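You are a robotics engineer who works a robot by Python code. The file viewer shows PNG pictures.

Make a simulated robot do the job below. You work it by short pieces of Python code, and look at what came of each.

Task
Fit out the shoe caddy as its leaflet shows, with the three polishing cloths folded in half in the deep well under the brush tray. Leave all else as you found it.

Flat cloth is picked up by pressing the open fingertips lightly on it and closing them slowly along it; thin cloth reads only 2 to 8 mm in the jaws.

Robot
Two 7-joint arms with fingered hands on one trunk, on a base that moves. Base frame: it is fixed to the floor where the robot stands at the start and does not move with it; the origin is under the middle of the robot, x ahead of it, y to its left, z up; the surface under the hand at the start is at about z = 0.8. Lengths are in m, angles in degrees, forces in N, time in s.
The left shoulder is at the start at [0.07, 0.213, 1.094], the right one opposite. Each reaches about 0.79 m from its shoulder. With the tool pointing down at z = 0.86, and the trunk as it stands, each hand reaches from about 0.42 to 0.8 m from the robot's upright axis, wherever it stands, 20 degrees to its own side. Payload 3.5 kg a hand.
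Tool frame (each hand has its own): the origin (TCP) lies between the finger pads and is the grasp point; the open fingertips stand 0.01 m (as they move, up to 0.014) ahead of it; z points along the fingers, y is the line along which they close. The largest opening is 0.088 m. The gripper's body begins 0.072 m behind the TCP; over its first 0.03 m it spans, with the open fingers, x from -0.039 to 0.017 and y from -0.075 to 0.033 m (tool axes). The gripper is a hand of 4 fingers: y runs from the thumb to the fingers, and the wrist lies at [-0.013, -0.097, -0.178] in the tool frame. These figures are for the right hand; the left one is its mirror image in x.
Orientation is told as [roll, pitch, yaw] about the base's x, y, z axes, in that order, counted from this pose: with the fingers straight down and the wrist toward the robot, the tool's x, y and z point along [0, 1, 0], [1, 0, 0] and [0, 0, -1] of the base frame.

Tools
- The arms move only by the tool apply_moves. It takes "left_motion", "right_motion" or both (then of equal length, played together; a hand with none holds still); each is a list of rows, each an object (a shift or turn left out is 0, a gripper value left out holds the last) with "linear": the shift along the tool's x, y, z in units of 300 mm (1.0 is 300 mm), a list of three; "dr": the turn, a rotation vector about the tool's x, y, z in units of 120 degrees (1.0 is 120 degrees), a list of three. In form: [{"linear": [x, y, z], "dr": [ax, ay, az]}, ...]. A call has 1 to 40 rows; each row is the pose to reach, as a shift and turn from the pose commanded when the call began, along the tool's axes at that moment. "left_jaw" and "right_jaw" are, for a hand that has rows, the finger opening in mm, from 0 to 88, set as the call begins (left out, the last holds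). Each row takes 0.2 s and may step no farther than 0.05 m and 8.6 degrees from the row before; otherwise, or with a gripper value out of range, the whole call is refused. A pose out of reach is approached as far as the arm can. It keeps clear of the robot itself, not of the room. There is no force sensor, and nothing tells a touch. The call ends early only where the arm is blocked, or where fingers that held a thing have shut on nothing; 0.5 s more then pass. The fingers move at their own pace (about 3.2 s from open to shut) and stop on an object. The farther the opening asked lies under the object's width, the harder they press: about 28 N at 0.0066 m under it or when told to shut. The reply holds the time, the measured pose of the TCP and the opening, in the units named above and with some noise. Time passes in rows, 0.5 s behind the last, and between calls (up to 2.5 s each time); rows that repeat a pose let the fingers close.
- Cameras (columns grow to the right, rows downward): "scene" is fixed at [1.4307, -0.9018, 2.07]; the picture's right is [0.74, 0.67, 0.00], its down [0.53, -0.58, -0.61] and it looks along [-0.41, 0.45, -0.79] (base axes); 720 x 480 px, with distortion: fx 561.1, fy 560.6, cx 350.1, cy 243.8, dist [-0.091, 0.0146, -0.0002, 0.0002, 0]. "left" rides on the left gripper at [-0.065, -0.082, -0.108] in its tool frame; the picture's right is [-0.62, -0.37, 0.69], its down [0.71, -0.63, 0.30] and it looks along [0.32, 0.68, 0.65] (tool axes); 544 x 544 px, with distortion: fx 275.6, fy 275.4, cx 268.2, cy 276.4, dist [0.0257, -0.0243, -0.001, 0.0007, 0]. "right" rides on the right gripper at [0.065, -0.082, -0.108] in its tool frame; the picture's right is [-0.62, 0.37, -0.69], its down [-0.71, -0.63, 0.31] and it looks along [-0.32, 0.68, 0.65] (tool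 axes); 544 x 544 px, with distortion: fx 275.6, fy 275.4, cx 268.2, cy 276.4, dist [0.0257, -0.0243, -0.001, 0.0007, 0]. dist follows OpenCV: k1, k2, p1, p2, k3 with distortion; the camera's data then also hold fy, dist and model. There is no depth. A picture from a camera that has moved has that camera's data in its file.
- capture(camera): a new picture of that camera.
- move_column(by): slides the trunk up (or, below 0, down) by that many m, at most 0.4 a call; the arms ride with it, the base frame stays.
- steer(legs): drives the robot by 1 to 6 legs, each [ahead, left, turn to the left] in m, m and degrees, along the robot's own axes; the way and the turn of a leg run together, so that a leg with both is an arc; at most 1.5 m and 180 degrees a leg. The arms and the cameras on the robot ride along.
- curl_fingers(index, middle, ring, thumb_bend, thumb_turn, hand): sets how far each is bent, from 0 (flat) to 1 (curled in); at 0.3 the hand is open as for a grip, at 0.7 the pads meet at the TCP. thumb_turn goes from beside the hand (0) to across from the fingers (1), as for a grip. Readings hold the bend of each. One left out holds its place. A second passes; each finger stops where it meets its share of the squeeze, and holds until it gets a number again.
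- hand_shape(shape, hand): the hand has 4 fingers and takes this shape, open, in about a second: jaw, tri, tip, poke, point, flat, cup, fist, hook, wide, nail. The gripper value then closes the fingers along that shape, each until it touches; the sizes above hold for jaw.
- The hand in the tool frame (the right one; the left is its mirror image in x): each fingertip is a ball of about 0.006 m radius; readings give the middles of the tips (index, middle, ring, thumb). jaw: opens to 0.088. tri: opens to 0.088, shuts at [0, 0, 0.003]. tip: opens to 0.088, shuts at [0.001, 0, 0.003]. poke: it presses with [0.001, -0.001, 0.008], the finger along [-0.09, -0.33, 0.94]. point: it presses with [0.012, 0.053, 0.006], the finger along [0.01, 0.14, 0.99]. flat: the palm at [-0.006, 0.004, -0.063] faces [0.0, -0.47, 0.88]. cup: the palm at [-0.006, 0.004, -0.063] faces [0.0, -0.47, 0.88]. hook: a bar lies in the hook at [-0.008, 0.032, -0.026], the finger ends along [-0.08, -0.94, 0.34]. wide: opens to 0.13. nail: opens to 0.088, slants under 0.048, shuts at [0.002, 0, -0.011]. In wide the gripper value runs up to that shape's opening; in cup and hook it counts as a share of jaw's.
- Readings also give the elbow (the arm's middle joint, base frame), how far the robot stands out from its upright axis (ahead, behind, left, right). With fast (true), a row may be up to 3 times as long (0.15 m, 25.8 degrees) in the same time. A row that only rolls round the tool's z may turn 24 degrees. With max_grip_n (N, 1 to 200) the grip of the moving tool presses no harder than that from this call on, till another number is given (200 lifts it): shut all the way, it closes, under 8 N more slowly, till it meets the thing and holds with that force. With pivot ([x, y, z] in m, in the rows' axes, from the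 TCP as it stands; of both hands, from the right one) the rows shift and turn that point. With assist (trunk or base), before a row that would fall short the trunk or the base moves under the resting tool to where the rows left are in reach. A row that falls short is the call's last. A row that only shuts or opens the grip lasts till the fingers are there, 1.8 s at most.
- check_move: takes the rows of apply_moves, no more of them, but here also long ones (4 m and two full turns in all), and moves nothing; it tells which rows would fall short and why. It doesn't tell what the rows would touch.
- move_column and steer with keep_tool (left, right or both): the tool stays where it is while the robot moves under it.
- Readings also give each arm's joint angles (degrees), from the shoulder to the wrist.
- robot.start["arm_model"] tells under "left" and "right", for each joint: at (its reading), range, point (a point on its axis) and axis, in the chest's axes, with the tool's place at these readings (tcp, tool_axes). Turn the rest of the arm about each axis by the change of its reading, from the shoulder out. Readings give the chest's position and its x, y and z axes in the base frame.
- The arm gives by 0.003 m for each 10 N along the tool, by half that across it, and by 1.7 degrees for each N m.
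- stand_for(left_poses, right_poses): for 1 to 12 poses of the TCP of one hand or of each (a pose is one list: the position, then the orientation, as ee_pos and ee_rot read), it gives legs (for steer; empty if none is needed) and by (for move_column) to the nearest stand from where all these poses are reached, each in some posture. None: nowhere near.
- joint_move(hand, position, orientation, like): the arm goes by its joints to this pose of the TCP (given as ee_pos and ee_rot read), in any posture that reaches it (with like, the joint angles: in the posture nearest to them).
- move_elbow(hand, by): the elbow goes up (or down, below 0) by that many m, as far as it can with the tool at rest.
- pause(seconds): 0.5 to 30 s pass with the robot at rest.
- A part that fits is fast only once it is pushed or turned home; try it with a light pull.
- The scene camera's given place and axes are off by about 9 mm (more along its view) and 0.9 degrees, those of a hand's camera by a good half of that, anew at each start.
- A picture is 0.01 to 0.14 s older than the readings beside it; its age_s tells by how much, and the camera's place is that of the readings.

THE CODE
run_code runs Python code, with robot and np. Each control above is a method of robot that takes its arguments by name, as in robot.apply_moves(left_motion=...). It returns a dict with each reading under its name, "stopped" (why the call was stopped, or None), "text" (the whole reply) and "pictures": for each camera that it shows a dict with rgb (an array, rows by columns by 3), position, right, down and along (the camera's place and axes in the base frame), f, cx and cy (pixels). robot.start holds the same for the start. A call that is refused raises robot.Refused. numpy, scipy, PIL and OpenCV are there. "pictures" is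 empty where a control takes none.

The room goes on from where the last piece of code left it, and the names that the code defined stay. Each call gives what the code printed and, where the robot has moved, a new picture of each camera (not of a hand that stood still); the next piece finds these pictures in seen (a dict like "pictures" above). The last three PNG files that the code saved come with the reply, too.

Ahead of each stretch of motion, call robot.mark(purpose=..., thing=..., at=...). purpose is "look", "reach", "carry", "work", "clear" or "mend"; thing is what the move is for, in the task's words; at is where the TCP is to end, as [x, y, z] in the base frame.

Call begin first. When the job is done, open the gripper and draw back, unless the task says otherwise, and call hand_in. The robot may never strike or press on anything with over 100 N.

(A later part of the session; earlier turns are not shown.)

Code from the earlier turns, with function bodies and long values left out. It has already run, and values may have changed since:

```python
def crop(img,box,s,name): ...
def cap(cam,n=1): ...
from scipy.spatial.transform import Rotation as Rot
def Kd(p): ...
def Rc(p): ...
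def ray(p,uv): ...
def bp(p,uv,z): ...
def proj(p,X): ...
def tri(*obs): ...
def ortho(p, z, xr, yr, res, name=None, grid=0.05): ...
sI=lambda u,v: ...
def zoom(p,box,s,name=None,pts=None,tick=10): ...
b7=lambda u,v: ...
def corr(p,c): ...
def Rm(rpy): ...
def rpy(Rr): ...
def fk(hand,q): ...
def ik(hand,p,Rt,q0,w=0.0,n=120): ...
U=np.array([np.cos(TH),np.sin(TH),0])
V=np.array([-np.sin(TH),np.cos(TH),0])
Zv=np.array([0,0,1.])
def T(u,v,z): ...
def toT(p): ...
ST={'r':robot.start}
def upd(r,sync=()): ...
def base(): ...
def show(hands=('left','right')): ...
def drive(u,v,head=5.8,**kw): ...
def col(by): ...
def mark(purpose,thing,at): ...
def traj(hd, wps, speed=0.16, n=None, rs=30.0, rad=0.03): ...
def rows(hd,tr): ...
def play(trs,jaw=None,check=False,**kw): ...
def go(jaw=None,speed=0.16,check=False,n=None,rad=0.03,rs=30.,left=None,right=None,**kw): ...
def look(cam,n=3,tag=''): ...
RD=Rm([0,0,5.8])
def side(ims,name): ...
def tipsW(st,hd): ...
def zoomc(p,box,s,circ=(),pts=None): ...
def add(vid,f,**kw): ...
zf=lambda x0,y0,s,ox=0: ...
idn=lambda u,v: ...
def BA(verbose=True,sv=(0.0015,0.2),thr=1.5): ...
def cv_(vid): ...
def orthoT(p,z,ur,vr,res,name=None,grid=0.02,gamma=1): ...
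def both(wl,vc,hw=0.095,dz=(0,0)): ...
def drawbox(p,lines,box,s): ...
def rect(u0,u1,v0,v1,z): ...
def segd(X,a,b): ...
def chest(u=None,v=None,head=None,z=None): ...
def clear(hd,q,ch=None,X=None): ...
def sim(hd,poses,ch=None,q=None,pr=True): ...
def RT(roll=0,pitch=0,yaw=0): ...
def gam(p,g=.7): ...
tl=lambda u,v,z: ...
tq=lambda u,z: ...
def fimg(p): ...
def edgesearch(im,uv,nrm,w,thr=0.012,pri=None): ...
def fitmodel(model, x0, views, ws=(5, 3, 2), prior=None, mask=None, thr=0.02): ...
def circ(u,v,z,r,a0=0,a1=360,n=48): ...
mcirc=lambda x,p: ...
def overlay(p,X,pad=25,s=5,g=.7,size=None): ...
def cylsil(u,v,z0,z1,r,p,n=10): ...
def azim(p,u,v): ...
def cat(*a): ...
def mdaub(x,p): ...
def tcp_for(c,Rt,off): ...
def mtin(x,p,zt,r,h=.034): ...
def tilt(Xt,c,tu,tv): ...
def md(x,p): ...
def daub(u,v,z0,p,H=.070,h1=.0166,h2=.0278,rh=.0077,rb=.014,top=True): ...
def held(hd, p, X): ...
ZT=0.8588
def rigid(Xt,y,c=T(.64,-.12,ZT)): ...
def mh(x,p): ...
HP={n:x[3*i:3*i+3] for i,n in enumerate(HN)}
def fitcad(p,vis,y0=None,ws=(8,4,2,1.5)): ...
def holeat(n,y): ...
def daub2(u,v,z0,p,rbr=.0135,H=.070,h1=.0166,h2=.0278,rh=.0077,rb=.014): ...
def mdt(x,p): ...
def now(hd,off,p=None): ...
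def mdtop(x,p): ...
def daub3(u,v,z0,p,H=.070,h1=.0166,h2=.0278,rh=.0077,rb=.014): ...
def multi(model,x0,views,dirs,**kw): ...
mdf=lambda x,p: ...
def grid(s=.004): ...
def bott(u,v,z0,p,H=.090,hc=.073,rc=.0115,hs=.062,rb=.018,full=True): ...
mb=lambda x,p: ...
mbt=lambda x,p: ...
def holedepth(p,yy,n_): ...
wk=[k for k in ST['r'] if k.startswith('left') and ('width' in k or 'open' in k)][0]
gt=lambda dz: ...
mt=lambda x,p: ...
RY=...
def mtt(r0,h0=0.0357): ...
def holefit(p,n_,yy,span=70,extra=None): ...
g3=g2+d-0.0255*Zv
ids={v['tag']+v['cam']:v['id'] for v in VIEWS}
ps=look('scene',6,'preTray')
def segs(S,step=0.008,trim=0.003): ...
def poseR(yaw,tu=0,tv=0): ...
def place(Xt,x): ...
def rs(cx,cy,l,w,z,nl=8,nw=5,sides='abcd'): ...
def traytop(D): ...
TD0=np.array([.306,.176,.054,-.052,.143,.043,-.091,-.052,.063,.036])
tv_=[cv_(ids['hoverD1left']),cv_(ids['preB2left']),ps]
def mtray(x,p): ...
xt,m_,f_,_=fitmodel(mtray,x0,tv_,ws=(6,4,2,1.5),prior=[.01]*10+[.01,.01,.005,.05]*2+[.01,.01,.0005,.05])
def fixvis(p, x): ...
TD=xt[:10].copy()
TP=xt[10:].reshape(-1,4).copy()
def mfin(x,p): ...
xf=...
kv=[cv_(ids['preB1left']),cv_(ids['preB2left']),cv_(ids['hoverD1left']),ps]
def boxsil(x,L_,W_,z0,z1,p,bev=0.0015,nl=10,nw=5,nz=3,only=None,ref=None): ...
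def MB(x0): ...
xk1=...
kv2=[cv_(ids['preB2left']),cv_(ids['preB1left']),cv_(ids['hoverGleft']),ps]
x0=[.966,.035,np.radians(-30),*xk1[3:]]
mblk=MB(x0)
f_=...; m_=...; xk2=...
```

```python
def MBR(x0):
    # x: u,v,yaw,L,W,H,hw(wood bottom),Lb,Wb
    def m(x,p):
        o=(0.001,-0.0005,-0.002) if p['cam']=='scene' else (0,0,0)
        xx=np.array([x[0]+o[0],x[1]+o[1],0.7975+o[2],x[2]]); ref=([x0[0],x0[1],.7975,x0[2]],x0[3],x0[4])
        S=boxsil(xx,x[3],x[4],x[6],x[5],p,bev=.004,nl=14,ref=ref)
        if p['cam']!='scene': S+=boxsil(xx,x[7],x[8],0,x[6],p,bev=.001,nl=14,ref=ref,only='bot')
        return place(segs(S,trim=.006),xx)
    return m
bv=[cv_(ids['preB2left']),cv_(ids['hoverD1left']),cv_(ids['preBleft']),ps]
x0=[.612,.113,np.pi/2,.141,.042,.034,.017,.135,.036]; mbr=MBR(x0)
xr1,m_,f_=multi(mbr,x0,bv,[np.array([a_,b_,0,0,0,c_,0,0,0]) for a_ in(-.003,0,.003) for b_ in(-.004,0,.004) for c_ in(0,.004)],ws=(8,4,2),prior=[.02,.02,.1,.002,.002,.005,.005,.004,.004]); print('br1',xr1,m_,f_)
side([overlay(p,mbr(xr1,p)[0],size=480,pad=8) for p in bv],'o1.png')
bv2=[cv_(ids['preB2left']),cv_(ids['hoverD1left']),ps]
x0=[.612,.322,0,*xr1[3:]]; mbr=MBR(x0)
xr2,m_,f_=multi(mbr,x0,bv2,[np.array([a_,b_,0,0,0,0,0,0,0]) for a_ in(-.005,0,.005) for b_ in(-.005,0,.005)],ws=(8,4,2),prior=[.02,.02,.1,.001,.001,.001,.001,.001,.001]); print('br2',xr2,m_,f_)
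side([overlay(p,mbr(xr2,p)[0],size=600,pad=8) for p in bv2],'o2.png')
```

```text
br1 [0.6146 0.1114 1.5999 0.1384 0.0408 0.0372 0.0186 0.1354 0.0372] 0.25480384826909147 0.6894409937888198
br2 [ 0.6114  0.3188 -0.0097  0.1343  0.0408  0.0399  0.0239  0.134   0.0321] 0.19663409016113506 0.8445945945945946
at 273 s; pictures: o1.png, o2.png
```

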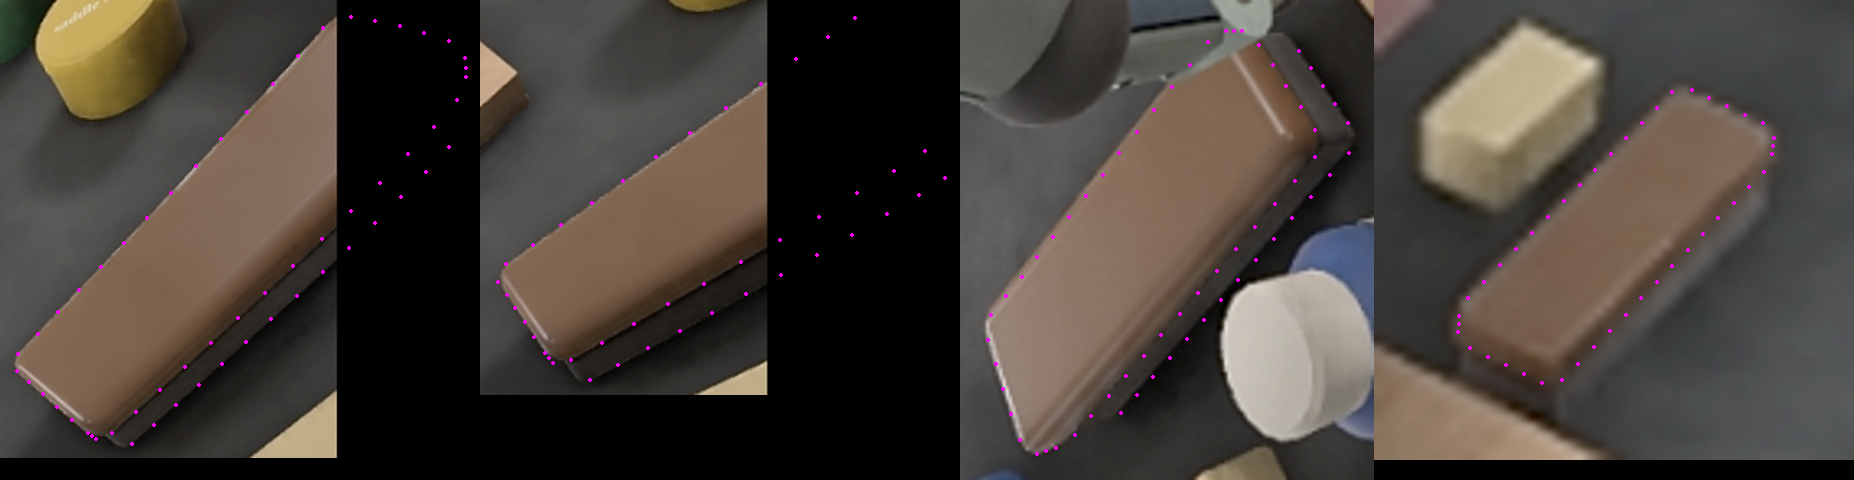

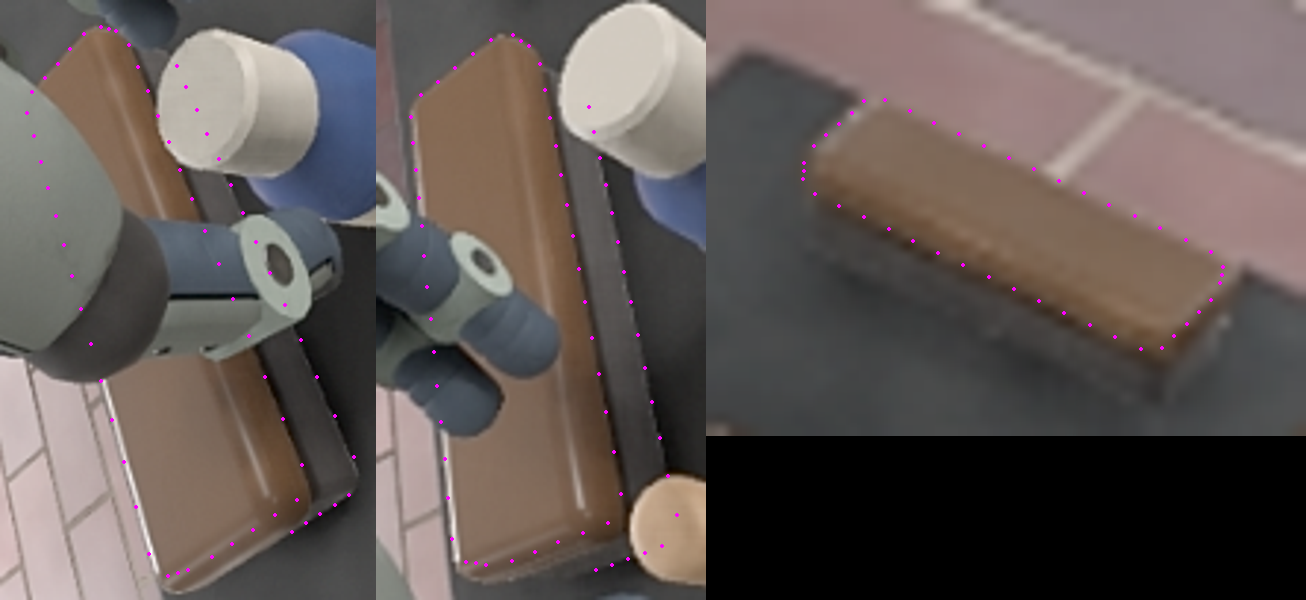

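```python
for bu,bv_,cz in [(0.31,0.03,1.232),(0.31,0.03,1.16)]:
    ch=chest(bu,bv_,5.8,cz); print('--- pick',bu,bv_,cz)
    qL=sim('left',[(T(.8,.1,.97),RT(0,0,-40)),(T(.889,.23,.9),RT(0,0,-86.7)),(T(.889,.23,.835),RT(0,0,-86.7)),(T(.889,.23,1.0),RT(0,0,-86.7)),(T(.86,.0,1.0),RT(0,0,0))],ch=ch)
    qR=sim('right',[(T(.8,.0,.95),RT(0,4,20)),(T(.96,.042,.86),RT(0,0,61)),(T(.96,.042,.82),RT(0,0,61)),(T(.85,-.2,1.15),RT(0,0,0))],ch=ch)
for bu,bv_,cz in [(0.1,-0.36,1.232),(0.1,-0.36,1.16),(0.12,-0.33,1.16)]:
    ch=chest(bu,bv_,5.8,cz); print('--- place',bu,bv_,cz)
    sim('left',[(T(.6485,-.4,.97),RD),(T(.6485,-.4,.88),RD),(T(.6,.0,1.0),RD),(T(.543,.15,.82),RD),(T(.596,-.309,.875),RD),(T(.6146,.111,.83),RD),(T(.701,-.345,.88),RD),(T(.6,.2,.95),RT(0,0,45)),(T(.61,.319,.83),RT(0,0,89.5)),(T(.6,0,1.0),RT(0,0,30)),(T(.596,-.455,.95),RD),(T(.596,-.455,.88),RD)],ch=ch,q=qL)
    sim('right',[(T(.62,-.6,1.18),RD),(T(.701,-.491,1.0),RD),(T(.701,-.491,.875),RD)],ch=ch,q=qR)
```

```text
23  0.9  ] e 0.0 [ 97.  24.  28.  55.  -8. -53. -98.] elb [0.65 0.35 1.24] clr [0.811 0.912 0.916 0.851 0.802]
left [0.889 0.23  0.835] e 0.0 [  84.   21.   31.   42.  -10.  -54. -100.] elb [0.65 0.34 1.18] clr [0.811 0.887 0.906 0.842 0.797]
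left [0.889 0.23  1.   ] e 0.0 [113.  26.  26.  65.  -5. -56. -95.] elb [0.64 0.36 1.31] clr [0.811 0.93  0.933 0.866 0.816]
left [ 0.86 -0.    1.  ] e 0.0 [118.  -7.  51.  86.  52.   7.   4.] elb [0.64 0.19 1.35] clr [0.774 0.6   0.598 0.592 0.591]
right [0.8  0.   0.95] e 0.0 [112.  14.  52. 107.  42.  19. -21.] elb [ 0.65 -0.23  1.33] clr [0.384 0.406 0.525 0.531 0.552]
right [0.96  0.042 0.86 ] e 0.004 [ 77.  -9.  32.  15.  -0. -42. -65.] elb [ 0.65 -0.12  1.14] clr [0.399 0.435 0.534 0.572 0.607]
right [0.96  0.042 0.82 ] e 0.033 [ 73.  -9.  43.  15.  12. -40. -82.] elb [ 0.65 -0.12  1.13] clr [0.399 0.435 0.53  0.556 0.591]
right [ 0.85 -0.2   1.15] e 0.0 [117.  47.  86. 101.  81.   8. -37.] elb [ 0.57 -0.38  1.33] clr [0.287 0.294 0.454 0.442 0.447]
--- pick 0.31 0.03 1.16
left [0.8  0.1  0.97] e 0.0 [130.  28.  44. 115.  26.   3. -46.] elb [0.6  0.36 1.32] clr [0.8   0.766 0.737 0.696 0.666]
left [0.889 0.23  0.9  ] e 0.0 [ 108.   28.   32.   63.    3.  -55. -102.] elb [0.64 0.37 1.22] clr [0.8   0.915 0.916 0.851 0.802]
left [0.889 0.23  0.835] e 0.0 [  98.   26.   33.   57.    0.  -53. -104.] elb [0.65 0.36 1.17] clr [0.8   0.906 0.906 0.842 0.797]
left [0.889 0.23  1.   ] e 0.0 [120.  28.  31.  66.   7. -62. -99.] elb [0.62 0.37 1.27] clr [0.8   0.923 0.928 0.866 0.816]
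left [ 0.86 -0.    1.  ] e 0.0 [126.  -4.  56.  87.  56.  -1.   1.] elb [0.62 0.2  1.32] clr [0.769 0.597 0.597 0.592 0.591]
right [0.8  0.   0.95] e 0.0 [122.  16.  56. 110.  46.  10. -18.] elb [ 0.63 -0.24  1.3 ] clr [0.359 0.381 0.522 0.531 0.552]
right [0.96  0.042 0.86 ] e 0.0 [ 92.  -2.  44.  36.  13. -36. -74.] elb [ 0.67 -0.15  1.15] clr [0.376 0.412 0.541 0.574 0.609]
right [0.96  0.042 0.82 ] e 0.0 [ 84.  -6.  42.  26.  11. -38. -75.] elb [ 0.66 -0.13  1.11] clr [0.38  0.42  0.533 0.565 0.601]
right [ 0.85 -0.2   1.15] e 0.0 [146.  38.  53.  97.  64. -12. -33.] elb [ 0.53 -0.35  1.36] clr [0.326 0.337 0.454 0.442 0.447]
--- place 0.1 -0.36 1.232
left [ 0.649 -0.4    0.97 ] e 0.0 [113.  -9.  50.  84.  51.   9.   4.] elb [ 0.44 -0.22  1.33] clr [0.418 0.205 0.17  0.151 0.15 ]
left [ 0.649 -0.4    0.88 ] e 0.0 [101. -13.  43.  76.  45.  16.   3.] elb [ 0.45 -0.23  1.27] clr [0.369 0.163 0.152 0.147 0.147]
left [0.6 0.  1. ] e 0.0 [145.  54.  10. 112.  25.   9. -46.] elb [0.29 0.09 1.36] clr [0.558 0.592 0.566 0.548 0.547]
left [0.543 0.15  0.82 ] e 0.0 [108.  69.  10.  83.  -7.   0. -69.] elb [0.28 0.13 1.24] clr [0.558 0.716 0.713 0.708 0.708]
left [ 0.596 -0.309  0.875] e 0.0 [ 99.   9.  51. 101.  52.  35.  -1.] elb [ 0.46 -0.12  1.26] clr [0.46  0.256 0.249 0.244 0.243]
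left [0.615 0.111 0.83 ] e 0.0 [101.  58.  20.  77.  -2.   0. -60.] elb [0.34 0.1  1.24] clr [0.558 0.667 0.666 0.661 0.66 ]
left [ 0.701 -0.345  0.88 ] e 0.0 [ 95.  -1.  51.  68.  44.  17. -17.] elb [ 0.46 -0.17  1.24] clr [0.405 0.221 0.21  0.205 0.204]
left [0.6  0.2  0.95] e 0.0 [122.  67.  31.  82.  44.  16. -32.] elb [0.29 0.12 1.28] clr [0.558 0.681 0.682 0.686 0.72 ]
left [0.61  0.319 0.83 ] e 0.048 [ 76.  33. -13.  25.  17. -39.  52.] elb [0.4  0.02 1.15] clr [0.549 0.587 0.691 0.75  0.807]
left [0.6 0.  1. ] e 0.0 [140.  13. -10. 115.  11.  13.  12.] elb [ 0.37 -0.08  1.43] clr [0.556 0.518 0.516 0.518 0.53 ]
left [ 0.596 -0.455  0.95 ] e 0.0 [114. -21.  50.  85.  54.   9.  17.] elb [ 0.42 -0.27  1.33] clr [0.379 0.166 0.122 0.094 0.093]
left [ 0.596 -0.455  0.88 ] e 0.0 [100. -21.  49.  77.  55.  18.  11.] elb [ 0.43 -0.27  1.26] clr [0.337 0.127 0.109 0.103 0.103]
right [ 0.62 -0.6   1.18] e 0.0 [146.  44.  52. 107.  63.  -6. -30.] elb [ 0.31 -0.76  1.41] clr [0.361 0.316 0.256 0.159 0.099]
right [ 0.701 -0.491  1.   ] e 0.0 [115.  21.  50.  90.  46.  11. -22.] elb [ 0.43 -0.66  1.33] clr [0.249 0.152 0.106 0.088 0.094]
right [ 0.701 -0.491  0.875] e 0.0 [ 98.  17.  45.  81.  34.  20. -25.] elb [ 0.45 -0.64  1.25] clr [0.168 0.048 0.043 0.046 0.056]
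--- place 0.1 -0.36 1.16
left [ 0.649 -0.4    0.97 ] e 0.0 [122.  -7.  55.  85.  55.   2.   3.] elb [ 0.42 -0.21  1.3 ] clr [0.416 0.204 0.17  0.151 0.15 ]
left [ 0.649 -0.4    0.88 ] e 0.0 [111. -10.  49.  83.  50.  11.   4.] elb [ 0.44 -0.22  1.25] clr [0.373 0.163 0.152 0.147 0.147]
left [0.6 0.  1. ] e 0.0 [153.  60.  22. 111.  43.   2. -47.] elb [0.26 0.1  1.29] clr [0.542 0.586 0.566 0.548 0.547]
left [0.543 0.15  0.82 ] e 0.0 [142.  83.   6.  92.  21.   0. -83.] elb [0.21 0.15 1.17] clr [0.542 0.718 0.713 0.708 0.708]
left [ 0.596 -0.309  0.875] e 0.0 [113.   8.  50. 108.  53.  25.   7.] elb [ 0.45 -0.13  1.26] clr [0.458 0.254 0.249 0.244 0.243]
left [0.615 0.111 0.83 ] e 0.0 [120.  64.  18.  86.  12.  -1. -65.] elb [0.3  0.11 1.21] clr [0.542 0.666 0.666 0.661 0.66 ]
left [ 0.701 -0.345  0.88 ] e 0.0 [106.  -0.  50.  76.  47.  11. -11.] elb [ 0.46 -0.17  1.23] clr [0.405 0.217 0.21  0.205 0.204]
left [0.6  0.2  0.95] e 0.0 [138.  66.  26.  84.  53.  12. -32.] elb [0.28 0.12 1.24] clr [0.542 0.676 0.677 0.686 0.72 ]
left [0.61  0.319 0.83 ] e 0.0 [ 79.  36.  -8.  15.  23. -43.  39.] elb [0.4  0.03 1.09] clr [0.538 0.588 0.7   0.764 0.822]
left [0.6 0.  1. ] e 0.0 [146.  47.  28. 113.  58.  11.  -7.] elb [0.3  0.06 1.32] clr [0.542 0.522 0.516 0.518 0.53 ]
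left [ 0.596 -0.455  0.95 ] e 0.0 [123. -17.  56.  88.  57.   2.  15.] elb [ 0.41 -0.26  1.3 ] clr [0.38  0.168 0.122 0.094 0.093]
left [ 0.596 -0.455  0.88 ] e 0.0 [114. -21.  50.  85.  54.   9.  17.] elb [ 0.42 -0.27  1.25] clr [0.34  0.132 0.109 0.103 0.103]
right [ 0.62 -0.6   1.18] e 0.0 [151.  39.  54.  98.  68. -16. -34.] elb [ 0.3  -0.74  1.37] clr [0.332 0.31  0.256 0.159 0.099]
right [ 0.701 -0.491  1.   ] e 0.0 [123.  21.  53.  90.  51.   3. -21.] elb [ 0.41 -0.66  1.3 ] clr [0.228 0.149 0.106 0.088 0.094]
right [ 0.701 -0.491  0.875] e 0.0 [108.  20.  48.  88.  41.  16. -22.] elb [ 0.44 -0.65  1.23] clr [0.154 0.046 0.043 0.046 0.056]
--- place 0.12 -0.33 1.16
left [ 0.649 -0.4    0.97 ] e 0.0 [123. -11.  57.  85.  57.   1.   7.] elb [ 0.44 -0.2   1.3 ] clr [0.417 0.204 0.17  0.151 0.15 ]
left [ 0.649 -0.4    0.88 ] e 0.0 [111. -15.  50.  82.  53.  10.   9.] elb [ 0.45 -0.21  1.25] clr [0.373 0.162 0.152 0.147 0.146]
left [0.6 0.  1. ] e 0.0 [154.  60.  25. 119.  47.   7. -41.] elb [0.28 0.13 1.29] clr [0.552 0.589 0.566 0.548 0.547]
left [0.543 0.15  0.82 ] e 0.0 [156. 107.  18.  99.  47.  15. -98.] elb [0.18 0.17 1.08] clr [0.552 0.735 0.713 0.708 0.708]
left [ 0.596 -0.309  0.875] e 0.0 [116.  -0.  49. 109.  54.  23.  16.] elb [ 0.46 -0.14  1.27] clr [0.449 0.251 0.248 0.244 0.243]
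left [0.615 0.111 0.83 ] e 0.0 [127.  63.  10.  96.  10.   6. -62.] elb [0.32 0.14 1.22] clr [0.552 0.673 0.666 0.661 0.66 ]
left [ 0.701 -0.345  0.88 ] e 0.0 [108.  -5.  49.  77.  48.  10.  -4.] elb [ 0.47 -0.17  1.23] clr [0.408 0.215 0.21  0.205 0.204]
left [0.6  0.2  0.95] e 0.0 [146.  66.  19.  95.  55.  15. -25.] elb [0.28 0.15 1.25] clr [0.552 0.68  0.681 0.686 0.72 ]
left [0.61  0.319 0.83 ] e 0.0 [92. 43. 29. 37. 53. -9.  7.] elb [0.41 0.08 1.15] clr [0.552 0.635 0.711 0.764 0.822]
left [0.6 0.  1. ] e 0.0 [142.  50.  39. 120.  68.  14.  -0.] elb [0.33 0.1  1.31] clr [0.552 0.522 0.516 0.518 0.53 ]
left [ 0.596 -0.455  0.95 ] e 0.0 [121. -21.  62.  84.  64.   3.  16.] elb [ 0.42 -0.25  1.29] clr [0.375 0.168 0.122 0.094 0.093]
left [ 0.596 -0.455  0.88 ] e 0.0 [106. -21.  62.  79.  67.  16.  12.] elb [ 0.45 -0.25  1.22] clr [0.337 0.128 0.109 0.103 0.103]
right [ 0.62 -0.6   1.18] e 0.0 [155.  45.  52. 101.  70. -16. -37.] elb [ 0.3  -0.74  1.36] clr [0.321 0.31  0.256 0.159 0.099]
right [ 0.701 -0.491  1.   ] e 0.0 [126.  28.  51.  97.  51.   6. -22.] elb [ 0.42 -0.66  1.3 ] clr [0.229 0.15  0.106 0.088 0.094]
right [ 0.701 -0.491  0.875] e 0.0 [110.  26.  46.  95.  40.  19. -24.] elb [ 0.45 -0.65  1.24] clr [0.154 0.046 0.043 0.046 0.056]
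at 273 s; pictures: none, as the robot has not moved
```

```python
mR=mtt(0.0220)
pg=cv_(ids['gripRedright']); stg=pg['st']; c0=toT(np.array(stg['right_ee_pos']))
xg,m_,f_=multi(mR,[c0[0],c0[1],0.795,0,0],[pg],[np.array([a_,b_,0,0,0]) for a_ in(-.002,0,.002) for b_ in(-.002,0,.002)],ws=(4,2,1.5),prior=[.01,.01,.002,.01,.01])
offR=held('right',pg,T(*xg[:3])); print(xg,m_,f_,offR)
pr=look('right',3,'parkRed'); b0=now('right',offR,pr)
xq,m_,f_=multi(mR,[*b0,0,0],[pr],[np.array([a_,b_,0,0,0]) for a_ in(-.002,0,.002) for b_ in(-.002,0,.002)],ws=(4,2,1.5),prior=[.01,.01,.002,.05,.05])
print(b0,xq,m_,f_)
side([overlay(pg,mR(xg,pg)[0],size=600,pad=30),overlay(pr,mR(xq,pr)[0],size=600,pad=30)],'o1.png')
RR=RT(0,4,20); RTr=RT(0,0,np.degrees(TP[0,3])-90)
g2=tcp_for(T(HP['holeRed'][0],HP['holeRed'][1],ZT+0.016),RR,offR); t2=toT(g2); print(t2)
mark('clear','green tin',g3+0.05*Zv)
r=go(left=[(g3,RY)],n=1,jaw=80)
show(['left'])
if ST['r'][wk]>0.07:
    t3=toT(g3)
    mark('carry','red tin',g2-0.029*Zv)
    r=go(left=[(T(t3[0],t3[1],0.95),RY),(T(0.78,0.125,0.99),RTr)],right=[(T(0.73,-0.2,1.04),RT(0,4,10)),(T(t2[0],t2[1],0.96),RR),(g2,RR)],speed=0.15,rad=0.03)
    show()
    p3=look('right',3,'overR'); s3=look('scene',3,'overR'); pl=look('left',3,'waitTray')
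```

```text
[ 0.7534 -0.6216  0.7958  0.      0.0006] 0.21033161866453595 0.9215686274509803 [0.0016 0.0039 0.0274]
[ 0.7678 -0.376   1.0518] [ 0.768  -0.3748  1.0518  0.0284 -0.0302] 0.14738502666721734 0.9622641509433962
[ 0.6936 -0.0499  0.9024]
t 274.1 stopped None base [ 0.1982 -0.0772] 5.6 chest z 1.2321
left T [ 0.6962 -0.1919  0.8768] rot [-0.1, 0.0, -14.5] err [ 0.0003 -0.0006 -0.0003] w 0.0808 elb [0.546 0.042 1.259] q [99.4, -14.2, 49.6, 81.2, 40.5, 21.4, -13.1]
   tips [[-0.0072, 0.0463, 0.0043], [0.0082, 0.0461, 0.003], [0.0209, -0.0052, -0.0484], [-0.0001, -0.0465, 0.0032]]
t 278.9 stopped None base [ 0.1982 -0.0772] 5.6 chest z 1.2318
left T [0.7803 0.1245 0.9894] rot [0.2, -0.2, -81.1] err [ 0.0003 -0.0005 -0.0006] w 0.0806 elb [0.524 0.259 1.308] q [111.9, 27.3, 27.5, 65.2, -2.2, -55.4, -97.8]
   tips [[-0.0072, 0.0463, 0.0043], [0.0082, 0.0461, 0.003], [0.0207, -0.0059, -0.047], [-0.0001, -0.0465, 0.0032]]
right T [ 0.693  -0.0506  0.9033] rot [0.1, 4.1, 26.0] err [-0.0006 -0.0007  0.0009] w 0.0355 elb [ 0.557 -0.278  1.294] q [105.5, 2.1, 50.7, 97.1, 40.3, 20.7, -17.4]
   tips [[0.007, 0.0256, 0.0041], [-0.0074, 0.0248, 0.0026], [-0.0204, -0.0035, -0.055], [0.0, -0.0235, 0.0033]]
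at 279 s; pictures: scene, right, left, o1.png
```

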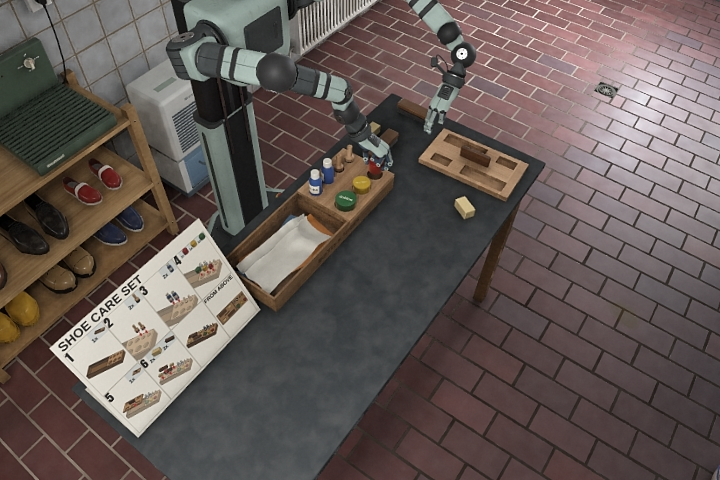

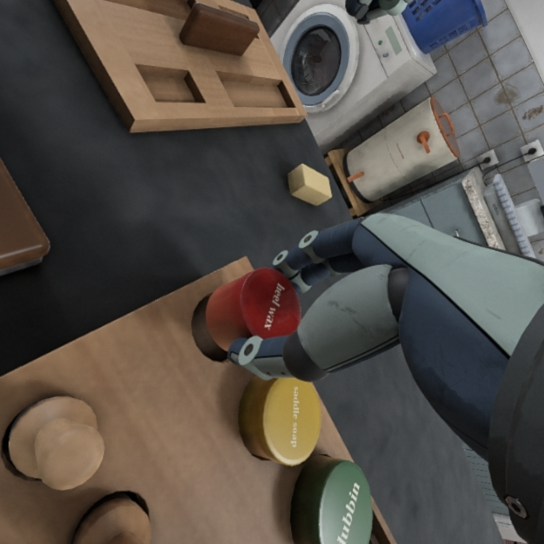

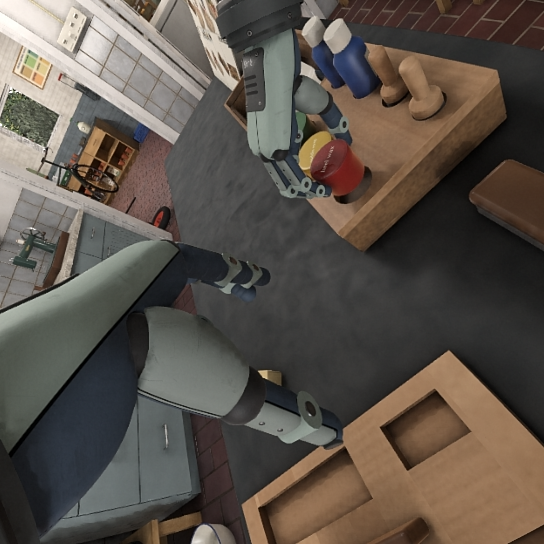

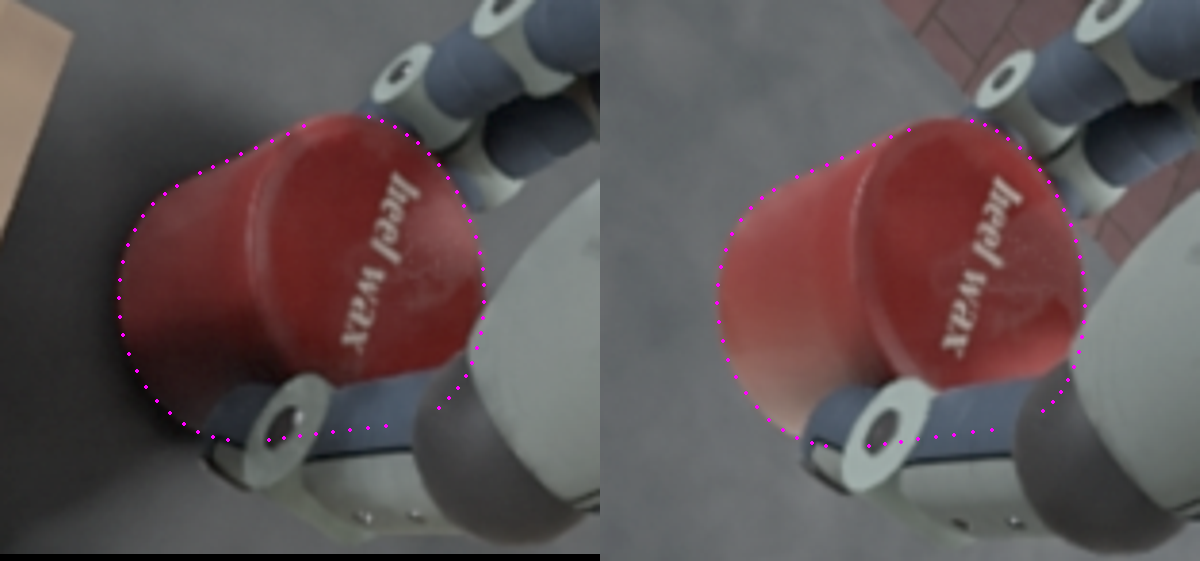

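```python
vs=[p3,pl,s3]; vid=[q['id'] for q in vs]
hr=HP['holeRed']
def mj(x,p):
    i=vid.index(p['id']); o=x[5+3*i:8+3*i]
    c=np.array([hr[0],hr[1],ZT])+o; a=azim(p,c[0],c[1])
    return cat(mR([c[0]+x[0],c[1]+x[1],c[2]+x[2],x[3],x[4]],p),circ(c[0],c[1],c[2],hr[2],a-70,a+70,24))
b0=now('right',offR,p3); print(b0)
best=None
for o1 in [(0,0),(.002,0),(-.002,0),(0,.002),(0,-.002)]:
  for o2 in [(0,0.001),(.002,0.001),(-.002,0.001)]:
    x0=np.r_[b0[0]-hr[0]-o1[0],b0[1]+.001-hr[1]-o1[1],b0[2]-ZT,.02,-.02, o1[0],o1[1],0, o2[0],o2[1],.002, 0,0,0]
    xj,m_,f_,_=fitmodel(mj,x0,vs,ws=(4,2,1.5),prior=[.005,.005,.003,.04,.04]+[.004,.004,.0015]*2+[.0005]*3)
    if best is None or f_-m_*.5>best[2]-best[1]*.5: best=(xj,m_,f_)
xj=best[0]; print(xj.round(4),best[1:])
side([overlay(p,mj(xj,p)[0],size=600,pad=14) for p in vs],'o.png')
```

```text
[ 0.6943 -0.0484  0.8757]
[-0.0001  0.0033  0.0167  0.0088 -0.0085 -0.0005 -0.0027 -0.0003 -0.0008 -0.0032  0.0015  0.0002 -0.     -0.0001] (0.23357523997457785, 0.8636363636363636)
at 279 s; pictures: o.png
```

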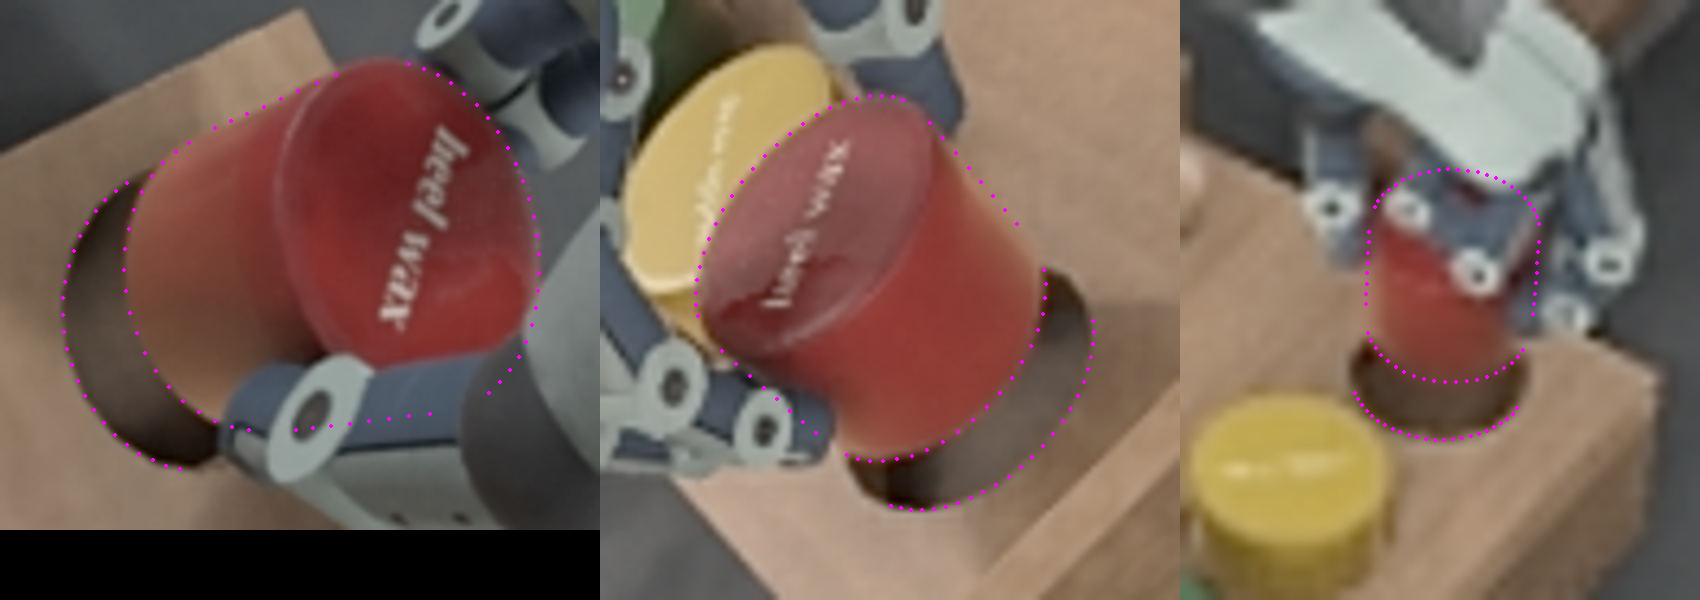

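```python
d=0.0001*U-0.0034*V
g3=g2+d-0.029*Zv
mark('carry','red tin',g3)
r=go(right=[(g2+d-0.008*Zv,RR),(g3,RR)],n=6,rad=0.002)
show(['right'])
p4=look('right',3,'inR'); pl=look('left',3,'inR')
print(now('right',offR,p4))
side([zoom(gam(p4),(170,240,340,400),4),zoom(gam(pl),(290,130,400,230),6)],'o.png')
```

```text
t 280.3 stopped None base [ 0.1982 -0.0772] 5.6 chest z 1.2318
right T [ 0.6935 -0.054   0.8739] rot [0.1, 4.1, 26.0] err [-0.0002 -0.0007  0.0005] w 0.0355 elb [ 0.56  -0.276  1.273] q [101.8, 1.4, 48.1, 94.6, 37.1, 22.7, -19.4]
   tips [[0.007, 0.0256, 0.0041], [-0.0074, 0.0248, 0.0026], [-0.0204, -0.0035, -0.055], [0.0, -0.0235, 0.0033]]
[ 0.6948 -0.0517  0.8463]
at 280 s; pictures: scene, right, o.png
```

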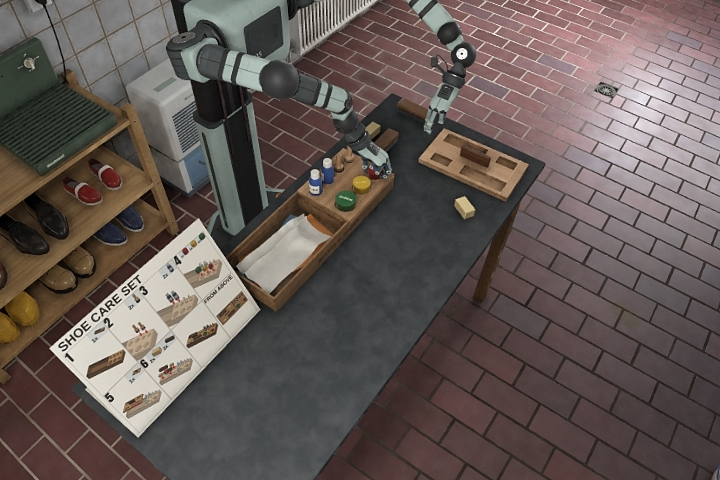

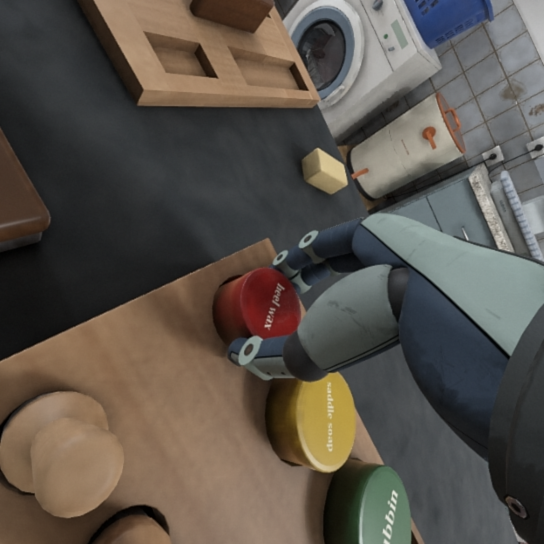

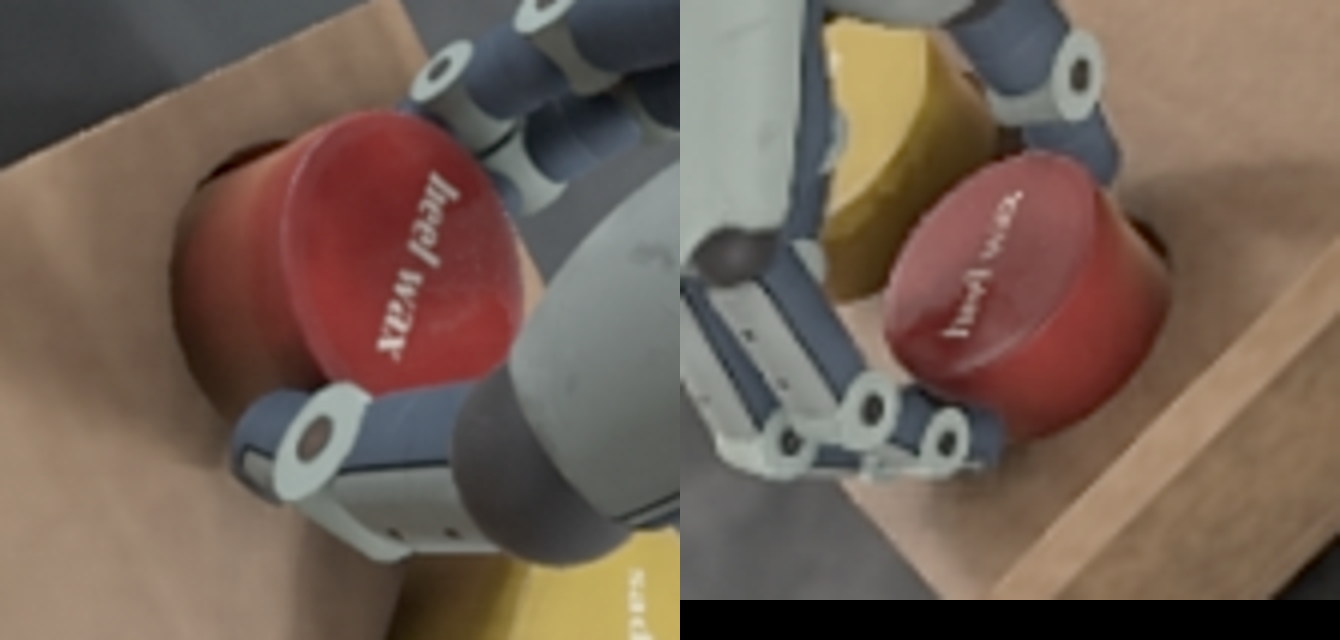

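```python
wkR=wk.replace('left','right')
mark('clear','red tin',g3+0.06*Zv)
r=go(right=[(g3,RR)],n=1,jaw=58)
show(['right'])
if ST['r'][wkR]>0.052:
    t3=toT(g3); RK=RT(0,0,np.degrees(xk2[2])+90)
    mark('reach','brush tray and block',T(TP[0,0],TP[0,1],0.84))
    r=go(right=[(T(t3[0],t3[1],0.95),RR),(T(0.77,-0.06,0.985),RT(0,2,40))],speed=0.16,rad=0.03)
    r=drive(0.31,0.03,5.7); print(r['stopped'])
    r=col(-0.072); print(r['stopped'])
    show()
    r=go(left=[(T(TP[0,0],TP[0,1],0.89),RTr)],right=[(T(xk2[0],xk2[1],0.87),RK)],jaw={'left':40,'right':55},speed=0.12)
    show()
    pl=look('left',3,'hoverT'); pr=look('right',3,'hoverK2'); s3=look('scene',3,'hoverT')
```

```text
t 282.0 stopped None base [ 0.1982 -0.0772] 5.6 chest z 1.2318
right T [ 0.6934 -0.0539  0.874 ] rot [0.1, 4.0, 26.0] err [-0.0003 -0.0006  0.0006] w 0.0626 elb [ 0.56  -0.276  1.273] q [101.8, 1.4, 48.1, 94.7, 37.0, 23.0, -19.3]
   tips [[0.008, 0.0347, 0.0038], [-0.0067, 0.0382, 0.0031], [-0.0215, -0.0055, -0.0467], [-0.0004, -0.0366, 0.0028]]
None
None
t 287.6 stopped None base [0.3049 0.0291] 6.1 chest z 1.1602
left T [0.8888 0.2322 0.9187] rot [0.2, -0.3, -81.0] err [0. 0. 0.] w 0.0806 elb [0.633 0.368 1.237] q [112.1, 27.5, 27.6, 65.6, -1.8, -55.3, -98.1]
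   tips [[-0.0072, 0.0463, 0.0043], [0.0082, 0.0461, 0.003], [0.0207, -0.0059, -0.047], [-0.0001, -0.0465, 0.0032]]
right T [0.8789 0.0469 0.9145] rot [-0.1, 2.0, 45.7] err [0. 0. 0.] w 0.0605 elb [ 0.656 -0.204  1.258] q [112.9, 8.4, 49.4, 84.6, 27.3, -2.7, -46.7]
   tips [[0.008, 0.0347, 0.0038], [-0.0072, 0.0356, 0.0028], [-0.0215, -0.0055, -0.0467], [-0.0004, -0.0366, 0.0028]]
t 289.7 stopped None base [0.3049 0.0291] 6.1 chest z 1.16
left T [0.8896 0.2296 0.8886] rot [-0.2, 0.1, -81.0] err [ 0.0007 -0.0002 -0.0014] w 0.0394 elb [0.64  0.362 1.219] q [107.9, 26.3, 27.7, 63.4, -3.1, -53.9, -98.5]
   tips [[-0.0076, 0.0262, 0.0037], [0.0061, 0.0258, 0.0033], [0.021, -0.0052, -0.0456], [0.0, -0.0263, 0.0022]]
right T [0.9601 0.0426 0.8674] rot [0.2, 0.1, 66.8] err [ 0.      0.0004 -0.0026] w 0.0553 elb [ 0.672 -0.157  1.164] q [94.9, -1.3, 40.9, 40.8, 10.1, -35.0, -69.9]
   tips [[0.0076, 0.0336, 0.0043], [-0.0068, 0.034, 0.0031], [-0.0212, -0.0065, -0.0466], [0.0003, -0.0335, 0.0021]]
at 290 s; pictures: scene, right, left
```

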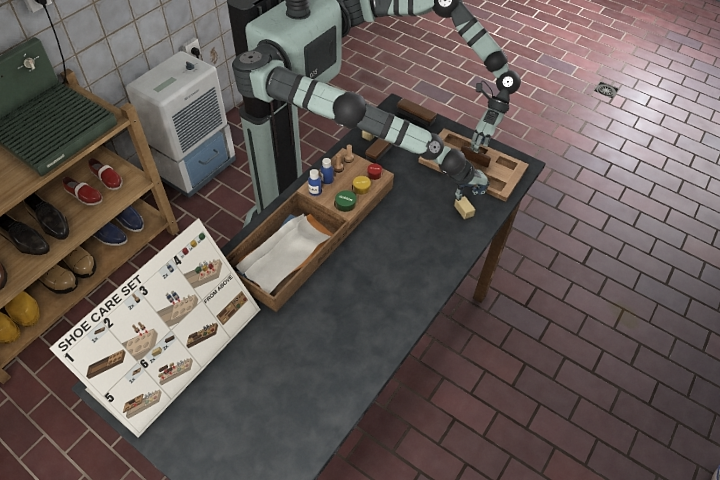

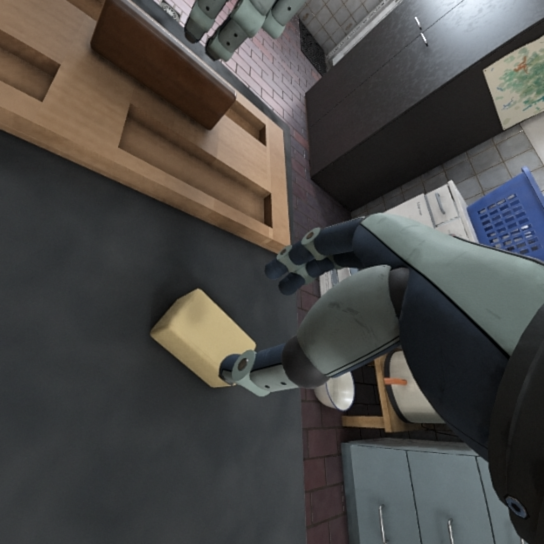

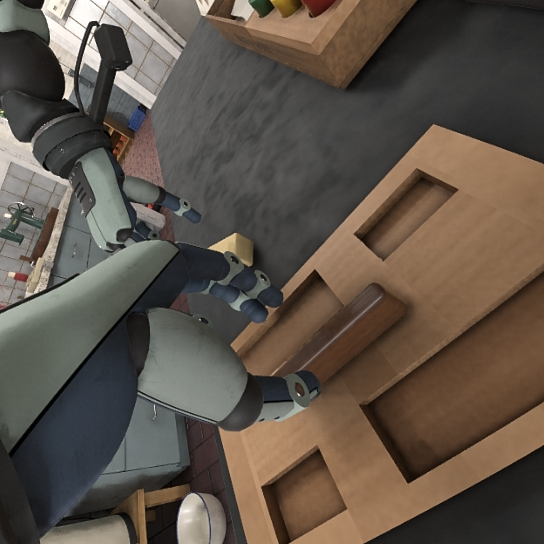

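```python
import cv2
def handmask(p,uv):
    if p['cam']=='scene': return np.ones(len(uv),bool)
    hd=p['cam']; st=p['st']; Rh=Rm(st[hd+'_ee_rot']); c=np.array(st[hd+'_ee_pos'])
    key=[k for k in st if k.startswith(hd) and 'tip' in k][0]
    tp=np.array(st[key]).reshape(-1,3); tu=proj(p,c+tp@Rh.T).reshape(-1,2)
    M=np.zeros((544,544),np.uint8)
    poly=np.array([(0,305),(125,240),(180,234),(215,290),(250,360),(268,385),(262,425),(232,440),(140,405),(125,440),(40,544),(0,544)])
    knee=np.array([(185,258),(185,280),(250,400)])
    if hd=='right':
        poly=np.array([(544,258),(420,212),(362,208),(330,265),(285,335),(280,360),(300,385),(325,385),(402,355),(420,400),(490,470),(500,544),(544,544)]); knee=np.array([(358,235),(358,258),(295,355)])
    cv2.fillPoly(M,[poly.astype(np.int32)],1)
    for k_,t_,w_ in((knee[0],tu[0],40),(knee[1],tu[1],36),(knee[2],tu[3],52)):
        cv2.line(M,tuple(int(a) for a in k_),tuple(int(a) for a in t_),1,w_)
    q=np.round(uv).astype(int); ok=(q[:,0]>2)&(q[:,0]<541)&(q[:,1]>2)&(q[:,1]<541)
    out=np.zeros(len(uv),bool); out[ok]=M[q[ok,1],q[ok,0]]==0; return out
def trayM(x,p): return place(traytop(TD),x)
xT,m_,f_=multi(trayM,[*TP[0],0,0],[pl],[np.array([a_,b_,0,0,0,0]) for a_ in(-.002,0,.002) for b_ in(-.002,0,.002)],ws=(6,3,2,1.5),prior=[.01,.01,.004,.03,.01,.01],mask=handmask)
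print('tray',xT.round(4),m_,f_)
X=trayM(xT,pl)[0]; overlay(pl,X[handmask(pl,proj(pl,X))],size=900,pad=10).save('o1.png')
KD=(0.0602,0.0342,0.0297)
def blkM(x0):
    def m(x,p): return place(segs(boxsil(x,KD[0],KD[1],0,KD[2],p,bev=.002,nl=12,nw=8,nz=5,ref=(x0,KD[0],KD[1])),trim=.004),x)
    return m
x0=np.array([xk2[0],xk2[1],0.7955,xk2[2],0,0]); mk=blkM(x0)
xK,m_,f_=multi(mk,x0,[pr],[np.array([a_,b_,0,0,0,0]) for a_ in(-.004,0,.004) for b_ in(-.004,0,.004)],ws=(6,3,2,1.5),prior=[.01,.01,.003,.1,.003,.003],mask=handmask)
print('block',xK.round(4),m_,f_)
X=mk(xK,pr)[0]; overlay(pr,X[handmask(pr,proj(pr,X))],size=700,pad=30).save('o2.png')
xTr,m_,f_=multi(trayM,[*TP[2],0,0],[pr],[np.array([a_,b_,0,0,0,0]) for a_ in(-.003,0,.003) for b_ in(-.003,0,.003)],ws=(6,3,2,1.5),prior=[.01,.01,.004,.03,.01,.01],mask=handmask); print('tray by right',xTr.round(4),m_,f_)
```

```text
tray [ 0.8883  0.2266  0.8137  0.0591 -0.0047  0.0134] 0.1522625285857238 0.9387755102040817
block [ 0.9584  0.0392  0.7945 -0.5119  0.0001 -0.0001] 0.09667874222591202 1.0
tray by right [ 0.8873  0.2294  0.8117  0.0551  0.004  -0.0036] 0.14035862442361977 0.9611650485436893
at 290 s; pictures: o1.png, o2.png
```

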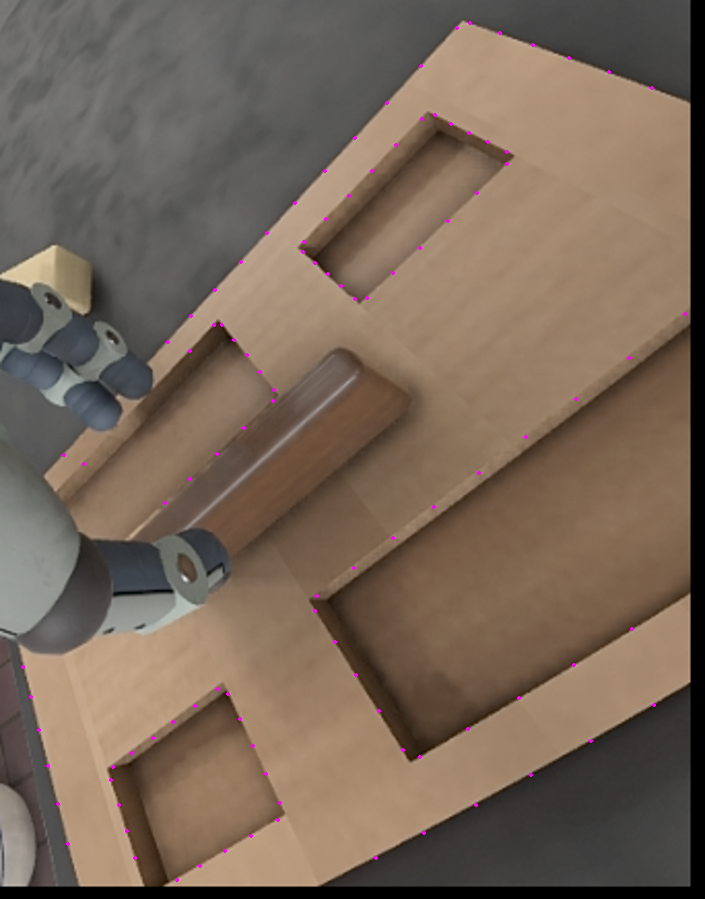

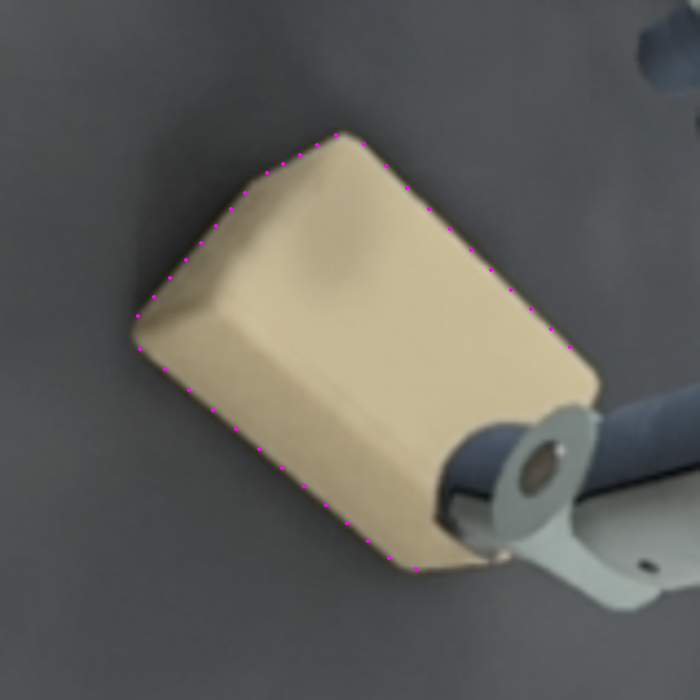

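```python
RTr=RT(0,0,np.degrees(xT[3])-90); RK=RT(0,0,np.degrees(xK[3])+90)
gL=T(xT[0]-0.0006,xT[1]+0.0002,0.840)
gR=tcp_for(T(xK[0],xK[1],0.8195),RK,[0.0005,0.001,0])
mark('reach','brush tray and block',gL)
r=go(left=[(gL,RTr)],right=[(gR,RK)],speed=0.09)
r=go(right=[(gR,RK)],jaw=0,n=1,max_grip_n=10)
r=go(left=[(gL,RTr)],jaw=0,n=2,max_grip_n=28)
show()
pl=look('left',3,'gripT'); pr=look('right',3,'gripK2')
xT2,m_,f_=multi(trayM,xT,[pl],[np.array([a_,b_,0,0,0,0]) for a_ in(-.0015,0,.0015) for b_ in(-.0015,0,.0015)],ws=(6,3,2,1.5),prior=[.01,.01,.004,.03,.01,.01],mask=handmask)
print('tray',xT2.round(4),m_,f_, held('left',pl,T(*xT2[:3])).round(4))
X=trayM(xT2,pl)[0]; overlay(pl,X[handmask(pl,proj(pl,X))],size=900,pad=10).save('o1.png')
mk=blkM(xK)
xK2,m_,f_=multi(mk,xK,[pr],[np.array([a_,b_,0,0,0,0]) for a_ in(-.002,0,.002) for b_ in(-.002,0,.002)],ws=(6,3,2,1.5),prior=[.01,.01,.001,.1,.01,.01],mask=handmask)
print('block',xK2.round(4),m_,f_,held('right',pr,T(*xK2[:3])).round(4))
X=mk(xK2,pr)[0]; overlay(pr,X[handmask(pr,proj(pr,X))],size=700,pad=30).save('o2.png')
```

```text
t 296.4 stopped None base [0.3049 0.0291] 6.1 chest z 1.16
left T [0.8883 0.2261 0.8388] rot [-0.2, 0.1, -80.9] err [ 0.0006 -0.0007 -0.0012] w 0.001 elb [0.648 0.355 1.184] q [100.3, 24.9, 28.3, 59.0, -5.6, -51.6, -99.3]
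   tips [[-0.0085, 0.0062, 0.0035], [0.0073, 0.0053, 0.0035], [0.0208, -0.0048, -0.0542], [-0.0007, -0.0119, 0.0028]]
right T [0.9593 0.0385 0.8179] rot [0.2, 0.1, 66.8] err [ 0.001   0.0004 -0.0016] w 0.027 elb [ 0.669 -0.146  1.122] q [86.9, -3.5, 38.9, 32.6, 6.9, -35.5, -70.9]
   tips [[0.0069, 0.0186, 0.0048], [-0.0089, 0.0181, 0.0028], [-0.0211, -0.0044, -0.0547], [0.0001, -0.0222, 0.0022]]
tray [ 0.8882  0.2269  0.8138  0.0568 -0.0032  0.0114] 0.1519919166838653 0.9529411764705882 [ 0.     -0.0008  0.025 ]
block [ 0.9591  0.0387  0.7942 -0.5244  0.0006 -0.0002] 0.09501335783634585 1.0 [0.0002 0.0002 0.0237]
at 296 s; pictures: scene, right, left, o1.png, o2.png
```

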